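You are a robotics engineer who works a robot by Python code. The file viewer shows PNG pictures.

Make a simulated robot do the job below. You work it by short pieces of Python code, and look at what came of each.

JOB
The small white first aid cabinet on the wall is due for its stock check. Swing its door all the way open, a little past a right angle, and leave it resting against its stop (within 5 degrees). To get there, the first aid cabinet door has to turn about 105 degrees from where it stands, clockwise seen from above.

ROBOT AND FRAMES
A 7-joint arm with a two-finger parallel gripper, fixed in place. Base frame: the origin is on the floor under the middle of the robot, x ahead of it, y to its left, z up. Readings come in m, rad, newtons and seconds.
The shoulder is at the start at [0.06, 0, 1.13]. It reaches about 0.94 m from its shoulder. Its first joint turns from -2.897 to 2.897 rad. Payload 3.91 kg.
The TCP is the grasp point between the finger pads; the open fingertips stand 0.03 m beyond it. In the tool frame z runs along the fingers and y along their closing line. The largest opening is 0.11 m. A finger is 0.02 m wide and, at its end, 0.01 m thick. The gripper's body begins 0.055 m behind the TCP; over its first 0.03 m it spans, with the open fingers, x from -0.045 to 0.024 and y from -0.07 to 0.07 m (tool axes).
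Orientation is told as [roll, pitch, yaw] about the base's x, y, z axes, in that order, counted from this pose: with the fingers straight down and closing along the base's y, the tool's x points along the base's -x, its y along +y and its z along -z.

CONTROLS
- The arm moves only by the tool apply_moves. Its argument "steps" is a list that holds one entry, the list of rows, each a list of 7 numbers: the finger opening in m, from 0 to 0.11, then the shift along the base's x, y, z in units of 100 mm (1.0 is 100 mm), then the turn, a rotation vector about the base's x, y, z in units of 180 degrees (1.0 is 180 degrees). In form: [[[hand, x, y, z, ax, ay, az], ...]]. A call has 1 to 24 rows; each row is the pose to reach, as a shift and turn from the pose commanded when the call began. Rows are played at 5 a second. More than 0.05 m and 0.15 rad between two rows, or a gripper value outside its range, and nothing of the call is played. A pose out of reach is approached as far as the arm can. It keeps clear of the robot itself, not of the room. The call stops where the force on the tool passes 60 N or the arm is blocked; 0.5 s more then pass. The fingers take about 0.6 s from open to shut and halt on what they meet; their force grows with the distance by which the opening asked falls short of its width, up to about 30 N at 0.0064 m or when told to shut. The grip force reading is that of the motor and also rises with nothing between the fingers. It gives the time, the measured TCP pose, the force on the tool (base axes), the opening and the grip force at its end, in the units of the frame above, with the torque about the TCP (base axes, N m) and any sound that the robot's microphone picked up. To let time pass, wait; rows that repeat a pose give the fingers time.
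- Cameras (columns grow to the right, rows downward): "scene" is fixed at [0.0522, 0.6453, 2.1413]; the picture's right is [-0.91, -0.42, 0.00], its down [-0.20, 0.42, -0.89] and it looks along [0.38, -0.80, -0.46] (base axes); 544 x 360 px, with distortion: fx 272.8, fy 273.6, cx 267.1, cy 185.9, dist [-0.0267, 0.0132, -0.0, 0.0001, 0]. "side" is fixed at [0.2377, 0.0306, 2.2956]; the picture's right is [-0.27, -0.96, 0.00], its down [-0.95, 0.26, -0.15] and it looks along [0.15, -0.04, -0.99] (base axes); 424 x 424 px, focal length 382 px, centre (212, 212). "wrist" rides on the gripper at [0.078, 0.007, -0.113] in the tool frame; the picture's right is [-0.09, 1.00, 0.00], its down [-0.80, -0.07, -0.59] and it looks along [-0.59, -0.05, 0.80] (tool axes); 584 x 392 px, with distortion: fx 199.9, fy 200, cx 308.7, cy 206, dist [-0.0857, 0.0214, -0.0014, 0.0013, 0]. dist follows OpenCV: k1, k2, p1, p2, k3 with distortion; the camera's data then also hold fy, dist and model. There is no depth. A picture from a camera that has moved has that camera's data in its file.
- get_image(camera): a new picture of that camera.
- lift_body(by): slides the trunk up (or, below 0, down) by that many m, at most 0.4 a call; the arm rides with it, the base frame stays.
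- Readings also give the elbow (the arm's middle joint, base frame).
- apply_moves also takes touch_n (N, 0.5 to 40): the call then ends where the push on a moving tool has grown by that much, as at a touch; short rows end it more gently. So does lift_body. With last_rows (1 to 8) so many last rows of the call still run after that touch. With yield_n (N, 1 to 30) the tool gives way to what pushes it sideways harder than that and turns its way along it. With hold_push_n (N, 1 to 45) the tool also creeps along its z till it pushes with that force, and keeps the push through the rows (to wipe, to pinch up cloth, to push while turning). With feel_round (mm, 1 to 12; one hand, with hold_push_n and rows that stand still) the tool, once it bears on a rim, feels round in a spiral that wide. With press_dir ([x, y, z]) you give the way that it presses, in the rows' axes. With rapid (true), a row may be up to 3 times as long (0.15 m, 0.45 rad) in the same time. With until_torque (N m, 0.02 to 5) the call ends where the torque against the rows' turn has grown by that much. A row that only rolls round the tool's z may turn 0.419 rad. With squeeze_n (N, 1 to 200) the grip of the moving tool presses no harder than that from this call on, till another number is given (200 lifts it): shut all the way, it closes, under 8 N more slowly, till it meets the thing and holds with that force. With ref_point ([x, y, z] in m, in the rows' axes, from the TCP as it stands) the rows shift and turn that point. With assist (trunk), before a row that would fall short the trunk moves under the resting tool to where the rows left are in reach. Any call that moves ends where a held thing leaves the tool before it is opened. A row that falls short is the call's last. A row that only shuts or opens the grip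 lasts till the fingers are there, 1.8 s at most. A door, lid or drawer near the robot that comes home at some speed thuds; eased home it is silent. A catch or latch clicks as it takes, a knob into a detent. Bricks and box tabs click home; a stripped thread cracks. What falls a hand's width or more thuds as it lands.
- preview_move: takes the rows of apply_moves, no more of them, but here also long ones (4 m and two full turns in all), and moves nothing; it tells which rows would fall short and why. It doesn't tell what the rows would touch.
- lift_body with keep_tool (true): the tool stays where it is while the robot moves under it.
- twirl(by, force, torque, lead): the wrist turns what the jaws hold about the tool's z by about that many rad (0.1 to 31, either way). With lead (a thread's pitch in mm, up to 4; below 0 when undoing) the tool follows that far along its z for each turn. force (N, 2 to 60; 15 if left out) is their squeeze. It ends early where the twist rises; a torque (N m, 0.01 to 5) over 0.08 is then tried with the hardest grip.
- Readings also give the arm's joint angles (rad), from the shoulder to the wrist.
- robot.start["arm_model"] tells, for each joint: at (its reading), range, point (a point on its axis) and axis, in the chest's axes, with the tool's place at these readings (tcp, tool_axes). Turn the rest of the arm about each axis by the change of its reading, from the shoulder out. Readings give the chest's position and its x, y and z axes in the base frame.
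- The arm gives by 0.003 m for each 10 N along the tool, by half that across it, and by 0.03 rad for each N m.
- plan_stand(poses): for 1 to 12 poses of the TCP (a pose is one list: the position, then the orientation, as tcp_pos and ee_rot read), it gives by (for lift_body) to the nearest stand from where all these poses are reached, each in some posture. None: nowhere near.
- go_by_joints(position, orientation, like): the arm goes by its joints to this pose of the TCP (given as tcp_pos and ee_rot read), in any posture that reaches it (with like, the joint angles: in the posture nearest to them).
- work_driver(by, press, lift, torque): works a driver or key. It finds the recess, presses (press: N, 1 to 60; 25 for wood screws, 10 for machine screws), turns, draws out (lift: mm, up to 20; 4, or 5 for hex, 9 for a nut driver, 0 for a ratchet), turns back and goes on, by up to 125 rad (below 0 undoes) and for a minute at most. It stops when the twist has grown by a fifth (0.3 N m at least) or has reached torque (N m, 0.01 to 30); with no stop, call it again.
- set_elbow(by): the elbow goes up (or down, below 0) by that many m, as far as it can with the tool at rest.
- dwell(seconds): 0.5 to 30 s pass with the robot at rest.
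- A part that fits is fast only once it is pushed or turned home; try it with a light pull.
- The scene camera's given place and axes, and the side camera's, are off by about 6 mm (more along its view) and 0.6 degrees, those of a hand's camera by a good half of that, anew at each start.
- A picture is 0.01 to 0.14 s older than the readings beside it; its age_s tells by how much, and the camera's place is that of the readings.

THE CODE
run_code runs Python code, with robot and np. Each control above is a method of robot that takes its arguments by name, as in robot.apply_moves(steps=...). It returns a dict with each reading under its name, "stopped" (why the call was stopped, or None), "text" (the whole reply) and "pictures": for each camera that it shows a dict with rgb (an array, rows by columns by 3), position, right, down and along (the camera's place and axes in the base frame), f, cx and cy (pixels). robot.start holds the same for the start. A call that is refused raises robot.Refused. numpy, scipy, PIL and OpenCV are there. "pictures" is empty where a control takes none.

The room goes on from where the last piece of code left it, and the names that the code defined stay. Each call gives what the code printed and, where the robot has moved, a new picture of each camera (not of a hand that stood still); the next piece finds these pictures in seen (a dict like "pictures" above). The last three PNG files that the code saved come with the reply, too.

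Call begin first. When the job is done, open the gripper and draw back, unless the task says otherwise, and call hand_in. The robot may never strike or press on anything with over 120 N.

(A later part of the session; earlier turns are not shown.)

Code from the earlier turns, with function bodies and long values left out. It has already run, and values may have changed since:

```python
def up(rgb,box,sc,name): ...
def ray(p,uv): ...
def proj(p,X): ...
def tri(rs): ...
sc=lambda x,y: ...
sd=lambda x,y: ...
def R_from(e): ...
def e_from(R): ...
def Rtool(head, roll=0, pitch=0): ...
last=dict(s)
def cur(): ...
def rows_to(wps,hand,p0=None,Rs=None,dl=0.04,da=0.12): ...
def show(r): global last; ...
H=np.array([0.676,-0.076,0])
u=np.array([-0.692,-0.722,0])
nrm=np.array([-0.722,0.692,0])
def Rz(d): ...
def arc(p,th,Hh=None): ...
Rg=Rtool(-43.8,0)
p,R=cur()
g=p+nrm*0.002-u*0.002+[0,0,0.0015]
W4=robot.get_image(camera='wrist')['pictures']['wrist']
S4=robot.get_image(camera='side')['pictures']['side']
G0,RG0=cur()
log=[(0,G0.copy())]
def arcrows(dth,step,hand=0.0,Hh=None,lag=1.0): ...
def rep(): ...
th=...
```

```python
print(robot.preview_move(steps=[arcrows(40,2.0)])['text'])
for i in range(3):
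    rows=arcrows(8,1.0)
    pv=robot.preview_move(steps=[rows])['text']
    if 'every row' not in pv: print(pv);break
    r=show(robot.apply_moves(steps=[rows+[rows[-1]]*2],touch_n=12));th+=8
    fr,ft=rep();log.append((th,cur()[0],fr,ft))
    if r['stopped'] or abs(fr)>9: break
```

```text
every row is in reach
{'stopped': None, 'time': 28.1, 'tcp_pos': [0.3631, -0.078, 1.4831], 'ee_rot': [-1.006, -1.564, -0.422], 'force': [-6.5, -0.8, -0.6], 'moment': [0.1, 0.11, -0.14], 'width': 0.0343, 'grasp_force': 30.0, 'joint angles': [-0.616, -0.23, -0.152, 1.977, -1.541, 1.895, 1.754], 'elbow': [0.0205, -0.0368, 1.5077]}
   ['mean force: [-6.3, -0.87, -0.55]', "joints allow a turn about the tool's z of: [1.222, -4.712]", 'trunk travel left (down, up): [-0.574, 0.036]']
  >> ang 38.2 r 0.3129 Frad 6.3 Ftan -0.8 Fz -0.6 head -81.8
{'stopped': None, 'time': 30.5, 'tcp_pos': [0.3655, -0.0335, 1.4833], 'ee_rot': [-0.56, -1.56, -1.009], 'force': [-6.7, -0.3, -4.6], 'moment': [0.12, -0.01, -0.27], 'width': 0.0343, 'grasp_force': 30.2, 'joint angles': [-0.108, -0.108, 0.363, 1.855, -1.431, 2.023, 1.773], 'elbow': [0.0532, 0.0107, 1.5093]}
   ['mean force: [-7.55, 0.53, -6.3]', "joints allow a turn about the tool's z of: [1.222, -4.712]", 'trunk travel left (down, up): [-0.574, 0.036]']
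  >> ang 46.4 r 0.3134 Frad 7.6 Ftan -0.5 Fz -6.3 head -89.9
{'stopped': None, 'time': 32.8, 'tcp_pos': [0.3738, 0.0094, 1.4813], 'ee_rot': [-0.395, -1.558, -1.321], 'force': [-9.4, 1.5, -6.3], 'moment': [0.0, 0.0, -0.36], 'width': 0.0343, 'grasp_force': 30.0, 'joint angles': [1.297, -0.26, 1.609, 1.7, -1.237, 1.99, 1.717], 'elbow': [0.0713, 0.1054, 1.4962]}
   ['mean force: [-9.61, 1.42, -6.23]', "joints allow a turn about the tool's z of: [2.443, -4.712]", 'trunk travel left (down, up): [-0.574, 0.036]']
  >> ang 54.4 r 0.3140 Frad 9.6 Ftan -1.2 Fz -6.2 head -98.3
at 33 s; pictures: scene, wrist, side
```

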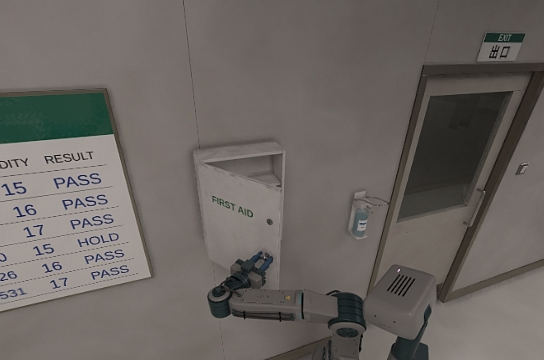

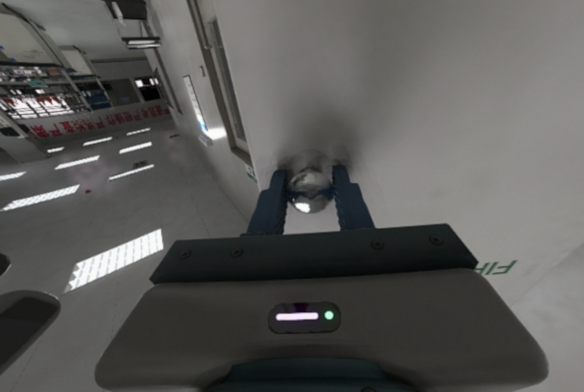

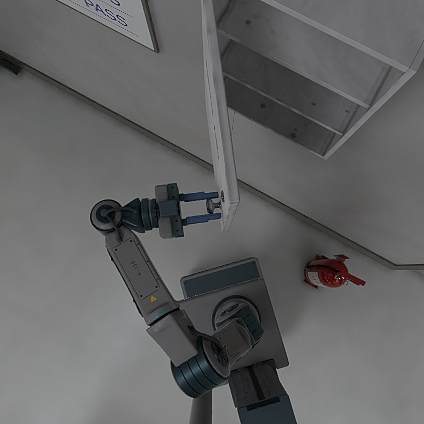

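```python
r=show(robot.apply_moves(steps=[[[0,-0.018,0.003,-0.01,0,0,0]]*4]));rep()
r=show(robot.apply_moves(steps=[[[0.04,0,0,0,0,0,0]]*3+[[0.06,0,0,0,0,0,0]]*3]));rep()
p,R=cur()
n54=Rz(-54.4)@nrm
rows=rows_to([(p+n54*0.035,Rz(3)@R),(p+n54*0.07+[-0.015,0,0],Rz(12)@R)],0.06,dl=0.01,da=0.04)
print(robot.preview_move(steps=[rows])['text'])
```

```text
{'stopped': None, 'time': 33.7, 'tcp_pos': [0.3738, 0.0095, 1.4813], 'ee_rot': [-0.389, -1.559, -1.326], 'force': [-5.8, -0.6, -0.7], 'moment': [0.08, 0.05, -0.36], 'width': 0.0343, 'grasp_force': 30.4, 'joint angles': [1.288, -0.295, 1.569, 1.702, -1.211, 1.955, 1.705], 'elbow': [0.0657, 0.1184, 1.4906]}
   ['mean force: [-6.49, 0.22, -0.53]', "joints allow a turn about the tool's z of: [2.443, -4.712]", 'trunk travel left (down, up): [-0.574, 0.036]']
  >> ang 54.4 r 0.3141 Frad 6.3 Ftan -1.6 Fz -0.5 head -98.3
{'stopped': None, 'time': 37.2, 'tcp_pos': [0.3742, 0.0096, 1.4808], 'ee_rot': [-0.336, -1.564, -1.37], 'force': [0.0, 0.0, 0.6], 'moment': [0.05, -0.02, -0.02], 'width': 0.0605, 'grasp_force': 0.1, 'joint angles': [1.264, -0.29, 1.553, 1.712, -1.218, 1.95, 1.71], 'elbow': [0.058, 0.1133, 1.4918]}
   ['mean force: [-0.22, -0.04, 0.1]', "joints allow a turn about the tool's z of: [2.443, -4.712]", 'trunk travel left (down, up): [-0.574, 0.036]']
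  >> ang 54.4 r 0.3137 Frad 0.2 Ftan -0.1 Fz 0.1 head -97.7
every row is in reach
at 37 s; pictures: scene, wrist, side
```

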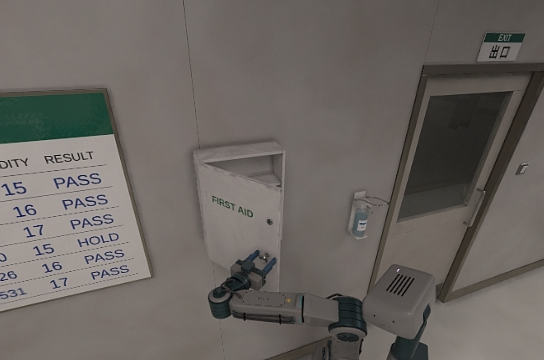

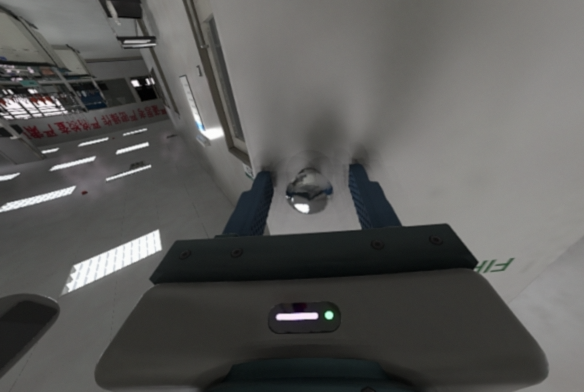

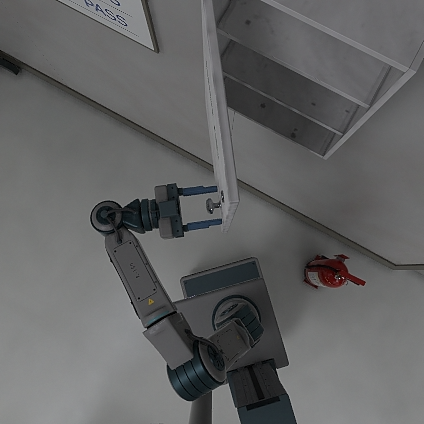

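```python
r=show(robot.apply_moves(steps=[rows],touch_n=8))
if not r['stopped']:
    r=show(robot.lift_body(by=-0.30))
```

```text
{'stopped': None, 'time': 40.6, 'tcp_pos': [0.3716, 0.0785, 1.4824], 'ee_rot': [-0.756, -1.565, -0.738], 'force': [-0.4, -0.5, -0.2], 'moment': [0.03, -0.01, 0.01], 'width': 0.0605, 'grasp_force': 0.1, 'joint angles': [1.15, -0.529, 1.415, 1.691, -1.04, 1.721, 1.595], 'elbow': [0.0154, 0.185, 1.459]}
   ["joints allow a turn about the tool's z of: [2.443, -4.712]", 'trunk travel left (down, up): [-0.574, 0.036]']
{'stopped': None, 'time': 44.7, 'tcp_pos': [0.3707, 0.0788, 1.1825], 'ee_rot': [-0.649, -1.567, -0.848], 'force': [-0.5, 0.2, -0.2], 'moment': [0.02, -0.01, -0.02], 'width': 0.0605, 'grasp_force': 0.0, 'joint angles': [1.15, -0.532, 1.415, 1.696, -1.038, 1.719, 1.599], 'elbow': [0.0174, 0.1865, 1.1591]}
   ['trunk travel left (down, up): [-0.274, 0.336]']
at 45 s; pictures: scene, wrist, side
```

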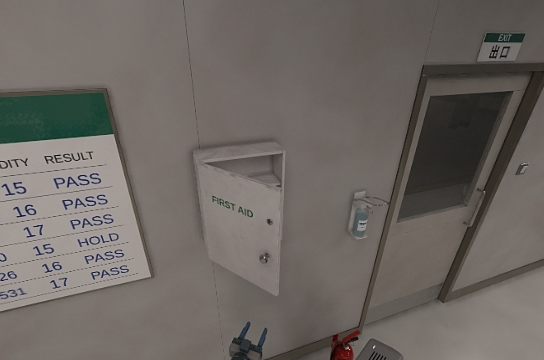

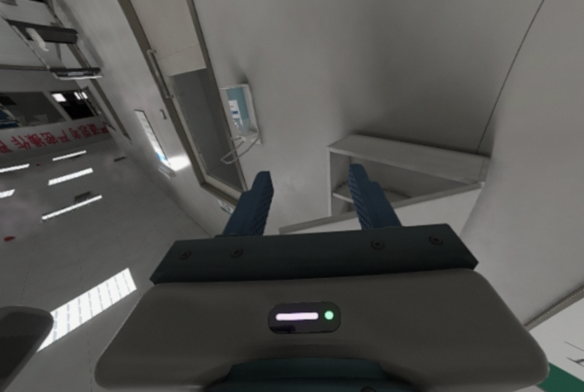

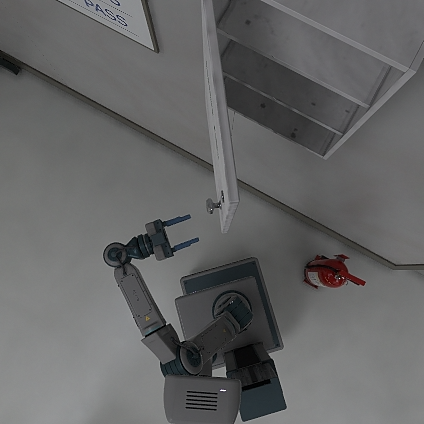

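```python
def doorpt(th,r_,n_,z): 
    X=H+Rz(-th)@(u*r_+nrm*n_);X[2]=z;return X
def tcp_for(tip,R): return tip-0.03*R[:,2]
Rp=Rtool(55,0)
pre=tcp_for(doorpt(54.4,0.31,-0.075,1.39),Rp);print(pre)
wA=[([0.42,0.05,1.10],Rtool(-50,0,-25)),([0.44,-0.04,1.06],Rtool(0,0,-35)),([0.38,-0.13,1.12],Rtool(45,0,-20))]
wB=[([pre[0],pre[1],1.22],Rtool(55,0,-8)),(pre,Rp)]
wC=[(tcp_for(doorpt(t,0.31,-0.02,1.39),Rtool(55-(t-54)*0.45,0)),Rtool(55-(t-54)*0.45,0)) for t in range(54,112,8)]
rows=rows_to(wA+wB+wC,0.0,dl=9,da=9)
print(robot.preview_move(steps=[rows])['text'])
rows=rows_to(wA,0.0,dl=0.03,da=0.12);print(len(rows))
print(robot.preview_move(steps=[rows])['text'])
```

```text
[ 0.3412495  -0.13068054  1.39      ]
would fall short: row 2 (row 2: the arm would meet the robot's body; short by 0.072 m and 0.628 rad; another posture of the arm reaches the last pose; with assist the robot looks for a place from which the rows are in reach)
22
would fall short: row 10, 11, 12, 13, 14, 15, 16, 17, 18, 19, 20, 21, 22 (row 10: the arm would meet the robot's body; short by 0.013 m and 0.105 rad; another posture of the arm reaches the last pose; with assist the robot looks for a place from which the rows are in reach)
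at 45 s; pictures: scene, wrist, side
```

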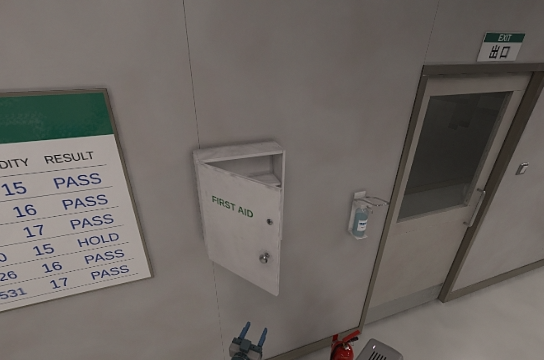

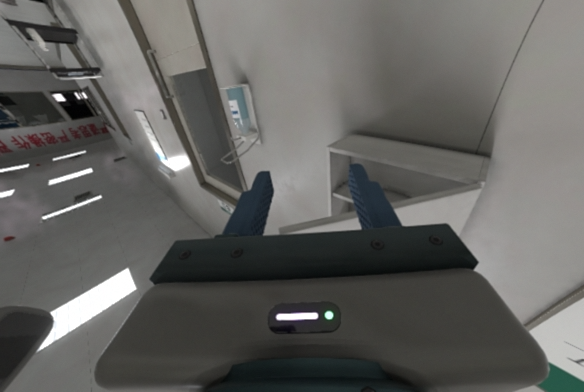

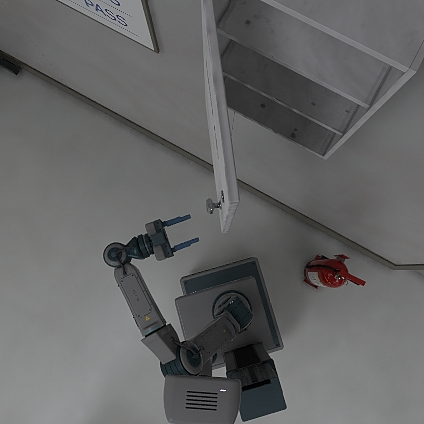

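```python
def viaw(w,R): return (np.array(w)+0.205*R[:,2],R)
wA=[viaw([0.42,0.18,1.15],Rtool(-50,0,-30)),viaw([0.42,0.0,1.14],Rtool(0,0,-45)),viaw([0.34,-0.2,1.15],Rtool(45,0,-25))]
print([w[0].round(3) for w in wA])
rows=rows_to(wA+wB+wC,0.0,dl=9,da=9)
print(robot.preview_move(steps=[rows])['text'])
rowsA=rows_to(wA,0.0,dl=0.03,da=0.12);print(len(rowsA))
print(robot.preview_move(steps=[rowsA])['text'])
```

```text
[array([0.534, 0.044, 1.047]), array([0.565, 0.   , 0.995]), array([ 0.471, -0.069,  1.063])]
every row is in reach
24
every row is in reach
at 45 s; pictures: scene, wrist, side
```

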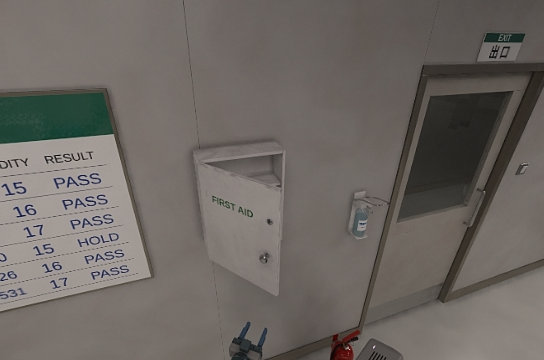

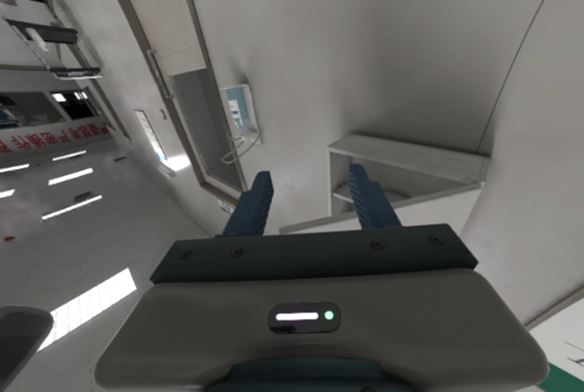

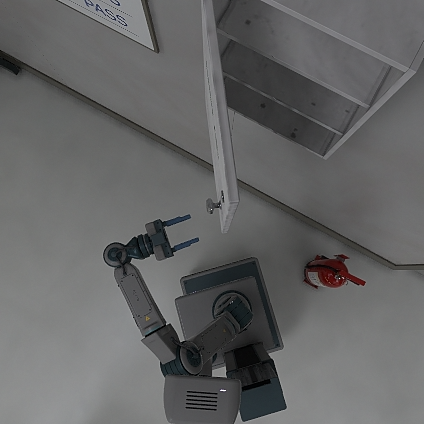

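```python
for w in wA:
    r=show(robot.apply_moves(steps=[rows_to([w],0.004,dl=0.025,da=0.09)]))
    if r['stopped']: break
```

```text
{'stopped': None, 'time': 46.9, 'tcp_pos': [0.5353, 0.0444, 1.0472], 'ee_rot': [0.001, -1.049, -0.867], 'force': [-0.7, 0.1, 0.6], 'moment': [0.02, -0.01, 0.02], 'width': 0.0032, 'grasp_force': 0.1, 'joint angles': [1.415, -0.199, 1.716, 1.794, -0.902, 1.059, 1.574], 'elbow': [0.0847, 0.0852, 1.1987]}
   ["joints allow a turn about the tool's z of: [2.967, -4.538]", 'trunk travel left (down, up): [-0.274, 0.336]']
{'stopped': None, 'time': 49.7, 'tcp_pos': [0.5633, -0.0008, 0.9957], 'ee_rot': [0.002, -0.781, -0.006], 'force': [0.2, -0.2, -0.1], 'moment': [0.0, 0.02, 0.01], 'width': 0.0032, 'grasp_force': 0.0, 'joint angles': [1.365, 0.677, 1.946, 1.939, -1.232, 0.962, 0.942], 'elbow': [0.1414, -0.2143, 1.1349]}
   ["joints allow a turn about the tool's z of: [2.793, -4.014]", 'trunk travel left (down, up): [-0.274, 0.336]']
{'stopped': None, 'time': 52.1, 'tcp_pos': [0.4715, -0.0686, 1.0633], 'ee_rot': [0.003, -1.136, 0.784], 'force': [0.1, 0.4, -0.1], 'moment': [0.03, 0.02, 0.0], 'width': 0.0032, 'grasp_force': 0.0, 'joint angles': [1.475, 1.375, 2.381, 1.95, -0.953, 1.063, -0.033], 'elbow': [0.1193, -0.361, 0.9275]}
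   ["joints allow a turn about the tool's z of: [4.538, -2.967]", 'trunk travel left (down, up): [-0.274, 0.336]']
at 52 s; pictures: scene, wrist, side
```

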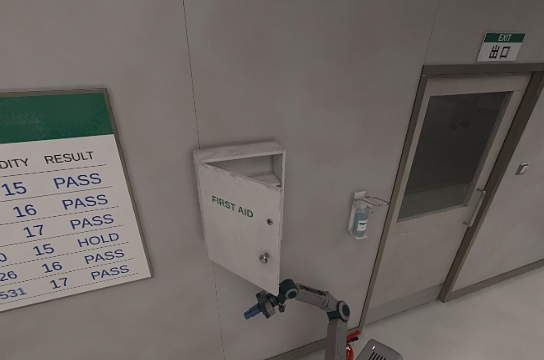

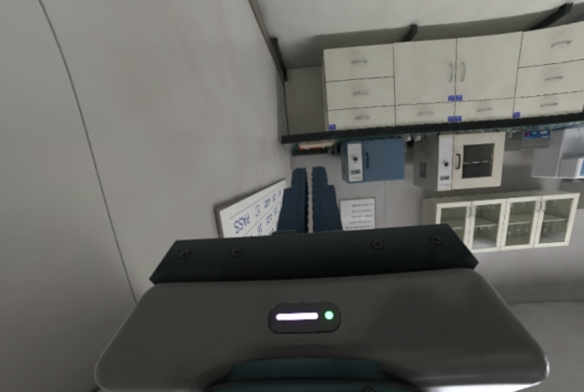

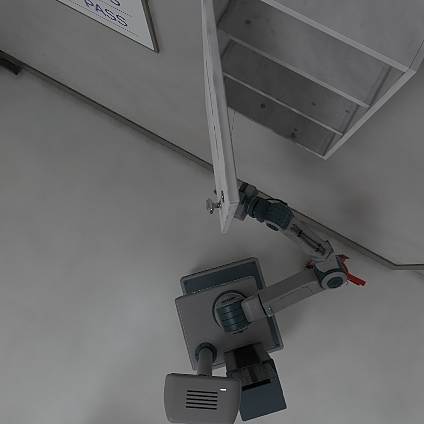

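```python
for w in wB:
    rows=rows_to([w],0.004,dl=0.02,da=0.06)
    print(robot.preview_move(steps=[rows])['text'])
    r=show(robot.apply_moves(steps=[rows]))
    if r['stopped']: break
```

```text
every row is in reach
{'stopped': None, 'time': 54.8, 'tcp_pos': [0.3414, -0.1308, 1.2192], 'ee_rot': [-0.025, -1.427, 0.985], 'force': [-0.2, 0.8, 1.1], 'moment': [-0.02, -0.01, 0.05], 'width': 0.0032, 'grasp_force': 0.1, 'joint angles': [1.874, 1.192, 2.459, 1.7, -0.11, 1.077, -0.571], 'elbow': [-0.0211, -0.3333, 0.9974]}
   ["joints allow a turn about the tool's z of: [4.538, -2.618]", 'trunk travel left (down, up): [-0.274, 0.336]']
every row is in reach
{'stopped': None, 'time': 57.1, 'tcp_pos': [0.3413, -0.1324, 1.3903], 'ee_rot': [-0.681, -1.57, 1.644], 'force': [-0.5, 0.0, 0.6], 'moment': [0.03, -0.02, 0.02], 'width': 0.0032, 'grasp_force': 0.0, 'joint angles': [1.845, 0.808, 2.351, 1.127, 0.25, 1.232, -0.642], 'elbow': [0.0157, -0.251, 1.1087]}
   ["joints allow a turn about the tool's z of: [4.014, -2.443]", 'trunk travel left (down, up): [-0.274, 0.336]']
at 57 s; pictures: scene, wrist, side
```

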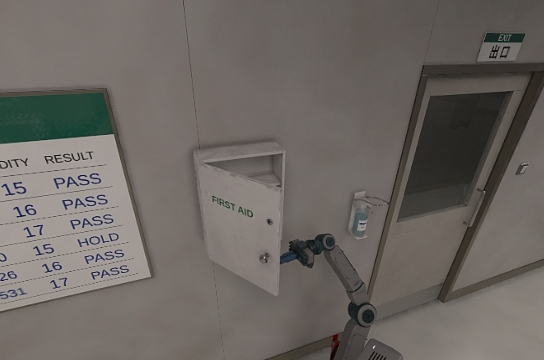

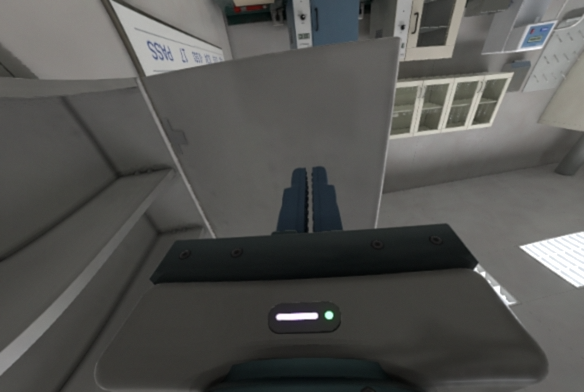

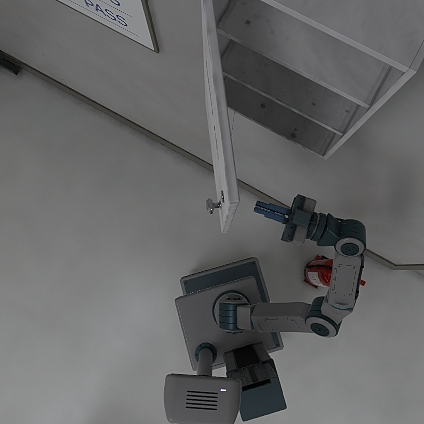

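```python
def pushpose(t):
    R=Rtool(55-max(0,t-54)*0.45,0)
    return (tcp_for(doorpt(t,0.305,-0.02,1.39),R),R)
rows=rows_to([pushpose(t) for t in np.arange(48,81,2)],0.004,dl=0.02,da=0.06)
print(len(rows),robot.preview_move(steps=[rows])['text'])
r=show(robot.apply_moves(steps=[rows],touch_n=7))
```

```text
18 every row is in reach
{'stopped': None, 'time': 67.3, 'tcp_pos': [0.3907, 0.0586, 1.3911], 'ee_rot': [2.578, -1.567, -1.825], 'force': [0.3, 0.1, 0.3], 'moment': [0.02, -0.03, -0.04], 'width': 0.0032, 'grasp_force': 0.1, 'joint angles': [1.55, -0.482, 0.489, 1.457, 1.911, 1.709, -1.031], 'elbow': [0.0764, 0.1478, 1.1799]}
   ["joints allow a turn about the tool's z of: [4.014, -2.094]", 'trunk travel left (down, up): [-0.274, 0.336]']
at 67 s; pictures: scene, wrist, side
```

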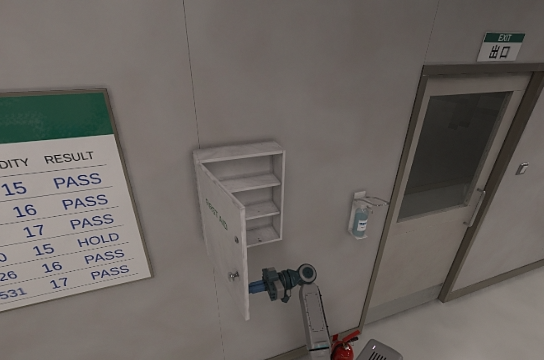

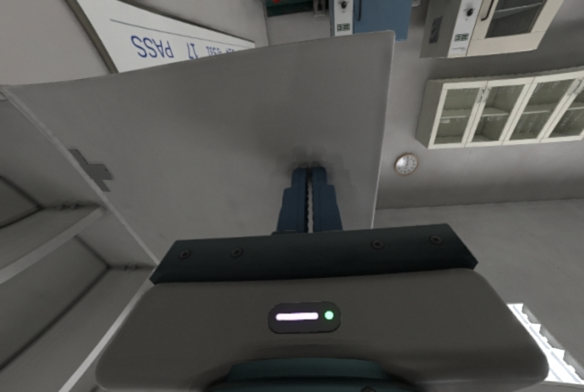

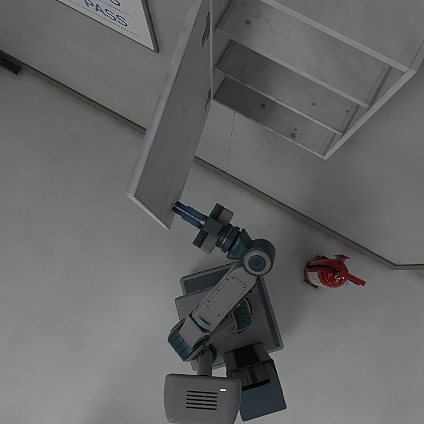

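```python
def tipang():
    p,R=cur();t=p+0.03*R[:,2]-H
    a0=np.degrees(np.arctan2(*(u*0.305-nrm*0.02)[1::-1]));a=np.degrees(np.arctan2(t[1],t[0]))
    print('  >> tip angle %.1f r %.3f'%((a0-a)%360,np.hypot(t[0],t[1])));return (a0-a)%360
rows=rows_to([pushpose(t) for t in np.arange(82,99,2)],0.004,dl=0.02,da=0.06)
print(len(rows),robot.preview_move(steps=[rows])['text'])
r=show(robot.apply_moves(steps=[rows],touch_n=5));tipang()
if not r['stopped']:
    rows=rows_to([pushpose(t) for t in np.arange(98.5,110.1,0.5)],0.004,dl=0.02,da=0.06)
    print(len(rows),robot.preview_move(steps=[rows])['text'])
    r=show(robot.apply_moves(steps=[rows],touch_n=4));tipang()
```

```text
9 every row is in reach
{'stopped': None, 'time': 71.6, 'tcp_pos': [0.4449, 0.1339, 1.389], 'ee_rot': [1.115, -1.57, -0.497], 'force': [-0.7, -0.4, 0.2], 'moment': [0.0, -0.01, 0.01], 'width': 0.0032, 'grasp_force': 0.1, 'joint angles': [1.613, -0.628, 0.614, 1.426, 1.929, 1.468, -0.934], 'elbow': [0.089, 0.1978, 1.1559]}
   ["joints allow a turn about the tool's z of: [3.84, -2.618]", 'trunk travel left (down, up): [-0.274, 0.336]']
  >> tip angle 97.7 r 0.307
24 every row is in reach
{'stopped': "stopped in row 21: the force on the tool changed by as much as was asked; the commanded pose now lies on the row's line, as far along as the tool got", 'time': 76.3, 'tcp_pos': [0.488, 0.1672, 1.3903], 'ee_rot': [-1.548, -1.568, 2.08], 'force': [-0.4, -0.4, -0.1], 'moment': [-0.01, 0.01, 0.0], 'width': 0.0032, 'grasp_force': 0.0, 'joint angles': [1.682, -0.679, 0.709, 1.349, 1.918, 1.323, -0.857], 'elbow': [0.1106, 0.2123, 1.1451]}
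   ["joints allow a turn about the tool's z of: [3.84, -2.618]", 'trunk travel left (down, up): [-0.274, 0.336]', "stopped in row 21: the force on the tool changed by as much as was asked; the commanded pose now lies on the row's line, as far along as the tool got"]
  >> tip angle 107.9 r 0.305
at 76 s; pictures: scene, wrist, side
```

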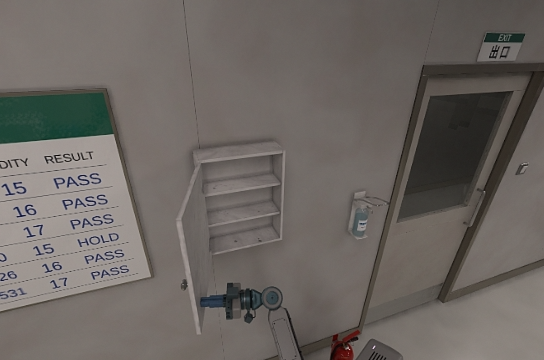

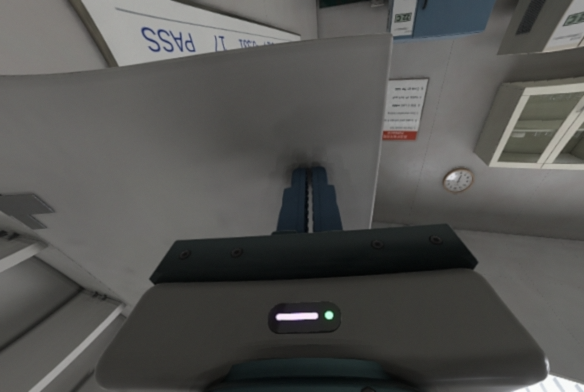

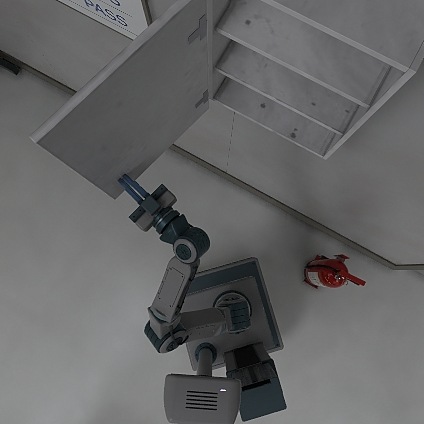

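```python
d=cur()[1][:,2]
for i in range(4):
    r=robot.apply_moves(steps=[[[0.004,*(d*0.01),0,0,0]]*4]);last=r
    F=np.array(r.get('mean force',r['force']));print(r['tcp_pos'],F,F@d,r['stopped']);tipang()
    if F@d<-3: break
Sa=robot.get_image(camera='side')['pictures']['side']
p,R=cur()
r=show(robot.apply_moves(steps=[rows_to([(p-d*0.01,R)],0.004,dl=0.002)+rows_to([(p-d*0.01,R),(p-d*0.08,R)],0.004,dl=0.015)[1:]]))
Sb=robot.get_image(camera='side')['pictures']['side']
up(Sa['rgb'],(10,0,240,220),5,'a.png');up(Sb['rgb'],(10,0,240,220),5,'b.png')
```

```text
[0.4881, 0.1671, 1.3903] [-3.09  0.25 -0.58] -2.536093020274647 None
  >> tip angle 107.9 r 0.305
[0.4882, 0.167, 1.3906] [-5.64 -0.49 -3.68] -5.108841767404221 None
  >> tip angle 107.9 r 0.305
{'stopped': None, 'time': 80.8, 'tcp_pos': [0.4199, 0.1275, 1.3912], 'ee_rot': [-1.823, -1.569, 2.357], 'force': [0.2, -0.3, 0.8], 'moment': [0.02, -0.04, -0.01], 'width': 0.0034, 'grasp_force': 0.2, 'joint angles': [1.55, -0.674, 0.503, 1.475, 1.873, 1.457, -0.901], 'elbow': [0.0757, 0.2128, 1.1466]}
   ["joints allow a turn about the tool's z of: [3.84, -2.618]", 'trunk travel left (down, up): [-0.274, 0.336]']
at 81 s; pictures: scene, wrist, side, a.png, b.png
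```

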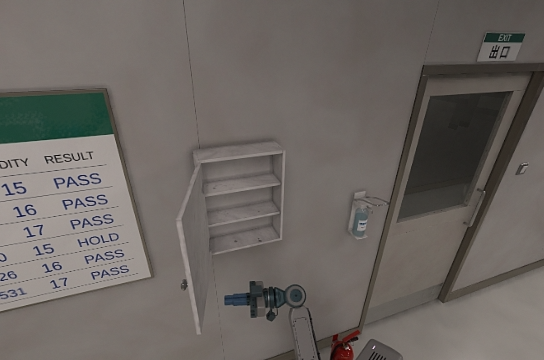

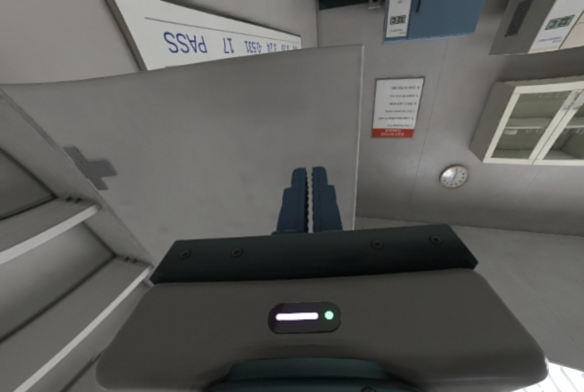

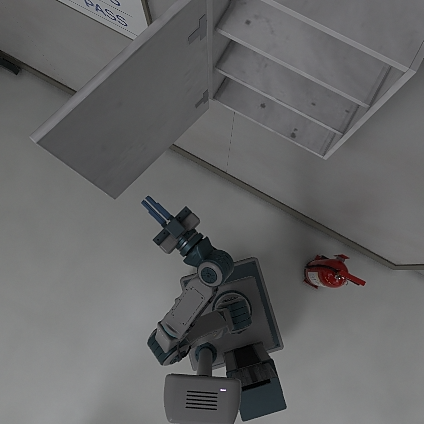

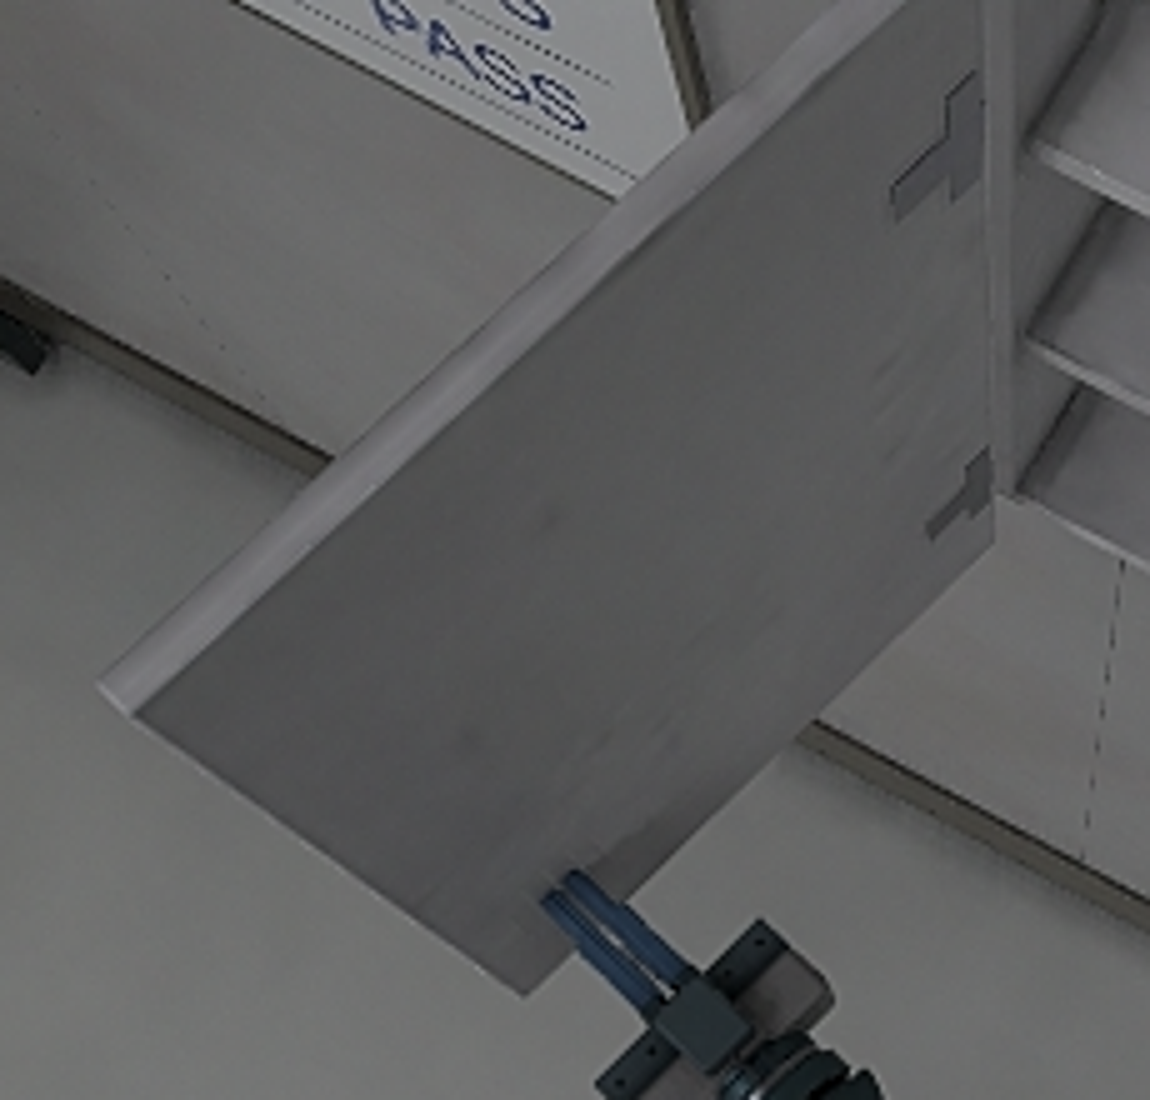

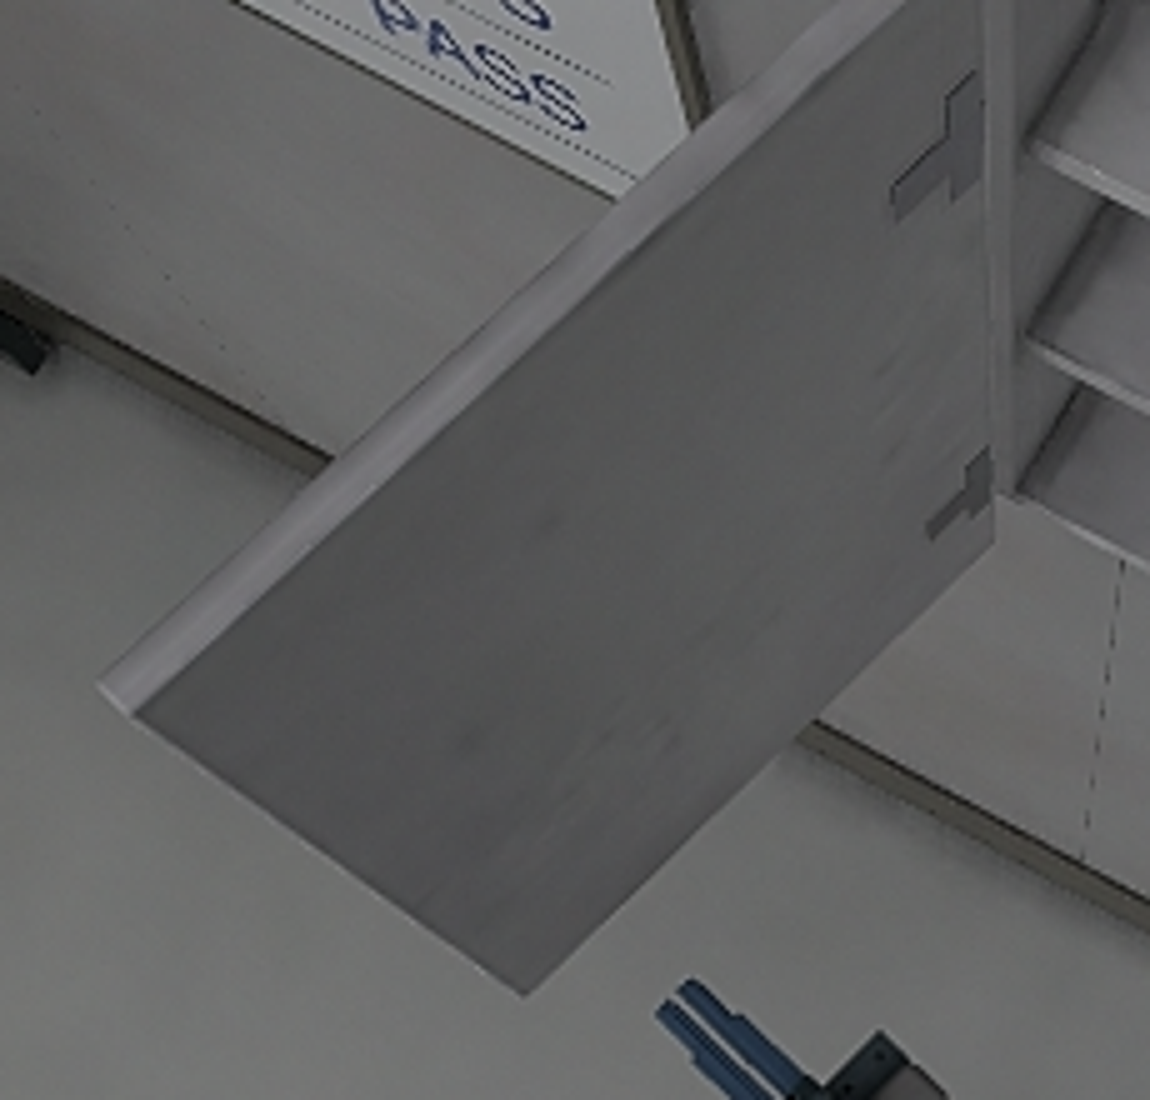

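```python
p,R=cur()
rows=rows_to([(p-d*0.04+[0,-0.03,-0.06],R)],0.11,dl=0.015)
print(robot.preview_move(steps=[rows])['text'])
r=show(robot.apply_moves(steps=[rows]))
r=show(robot.dwell(seconds=5))
Sc=robot.get_image(camera='side')['pictures']['side']
up(Sc['rgb'],(10,0,240,220),5,'a.png')
def onz(uv,z=1.303):
    o,v=ray(Sc,uv);return o+v*(z-o[2])/v[2]
a=onz(sd(663,827))-onz(sd(82,520))
b=onz((10+525/5-.5,997/5-.5))-onz((10+994/5-.5,543/5-.5))
print('turn',(np.degrees(np.arctan2(a[1],a[0])-np.arctan2(b[1],b[0])))%360,np.linalg.norm(a),np.linalg.norm(b))
```

```text
every row is in reach
{'stopped': None, 'time': 82.5, 'tcp_pos': [0.3862, 0.0772, 1.3303], 'ee_rot': [-2.537, -1.566, 3.07], 'force': [-0.1, 0.4, 0.2], 'moment': [-0.01, 0.02, 0.03], 'width': 0.1099, 'grasp_force': 0.1, 'joint angles': [1.497, -0.726, 0.386, 1.77, 1.873, 1.593, -1.101], 'elbow': [0.0557, 0.226, 1.1384]}
   ["joints allow a turn about the tool's z of: [3.665, -2.094]", 'trunk travel left (down, up): [-0.274, 0.336]']
{'stopped': None, 'time': 87.5, 'tcp_pos': [0.3864, 0.0771, 1.3304], 'ee_rot': [-2.429, -1.567, 2.956], 'force': [0.1, -0.8, 0.3], 'moment': [-0.01, 0.01, -0.02], 'width': 0.1099, 'grasp_force': 0.1, 'joint angles': [1.497, -0.726, 0.387, 1.768, 1.871, 1.593, -1.1], 'elbow': [0.0559, 0.2237, 1.1367]}
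   ['mean force: [0.06, 0.0, 0.02]', 'trunk travel left (down, up): [-0.274, 0.336]']
turn 105.08198487052499 0.35783340451491036 0.35493580943486175
at 87 s; pictures: scene, wrist, side, a.png
```

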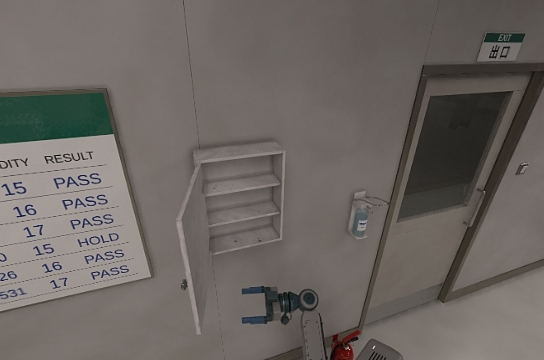

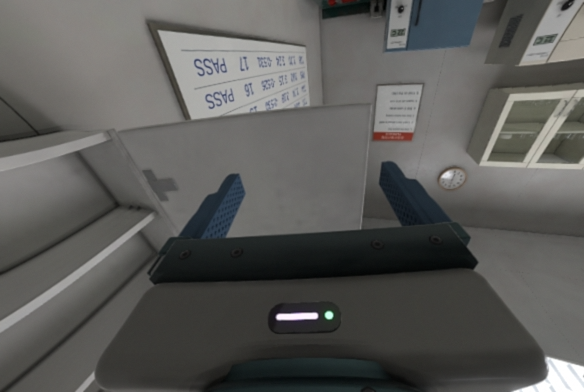

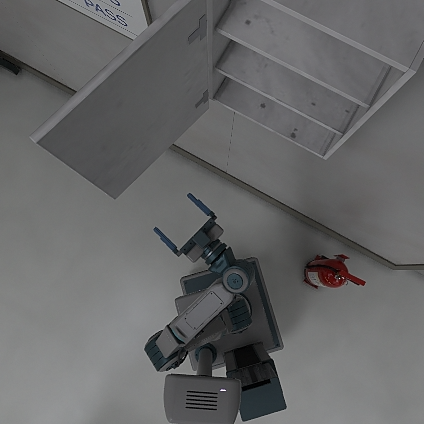

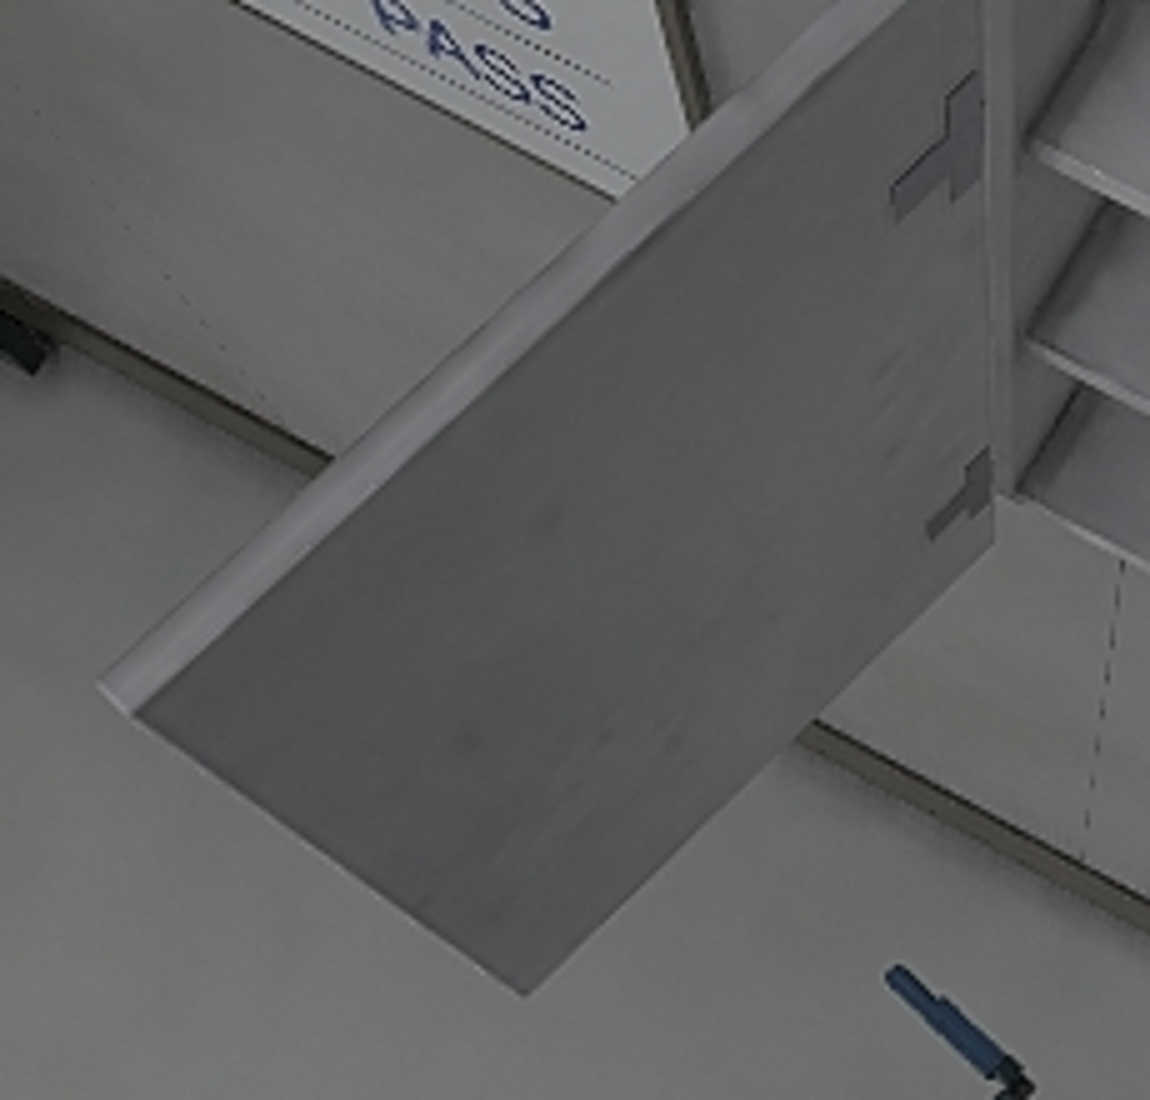

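Request:
hand_in()

```text
Handed in.
```

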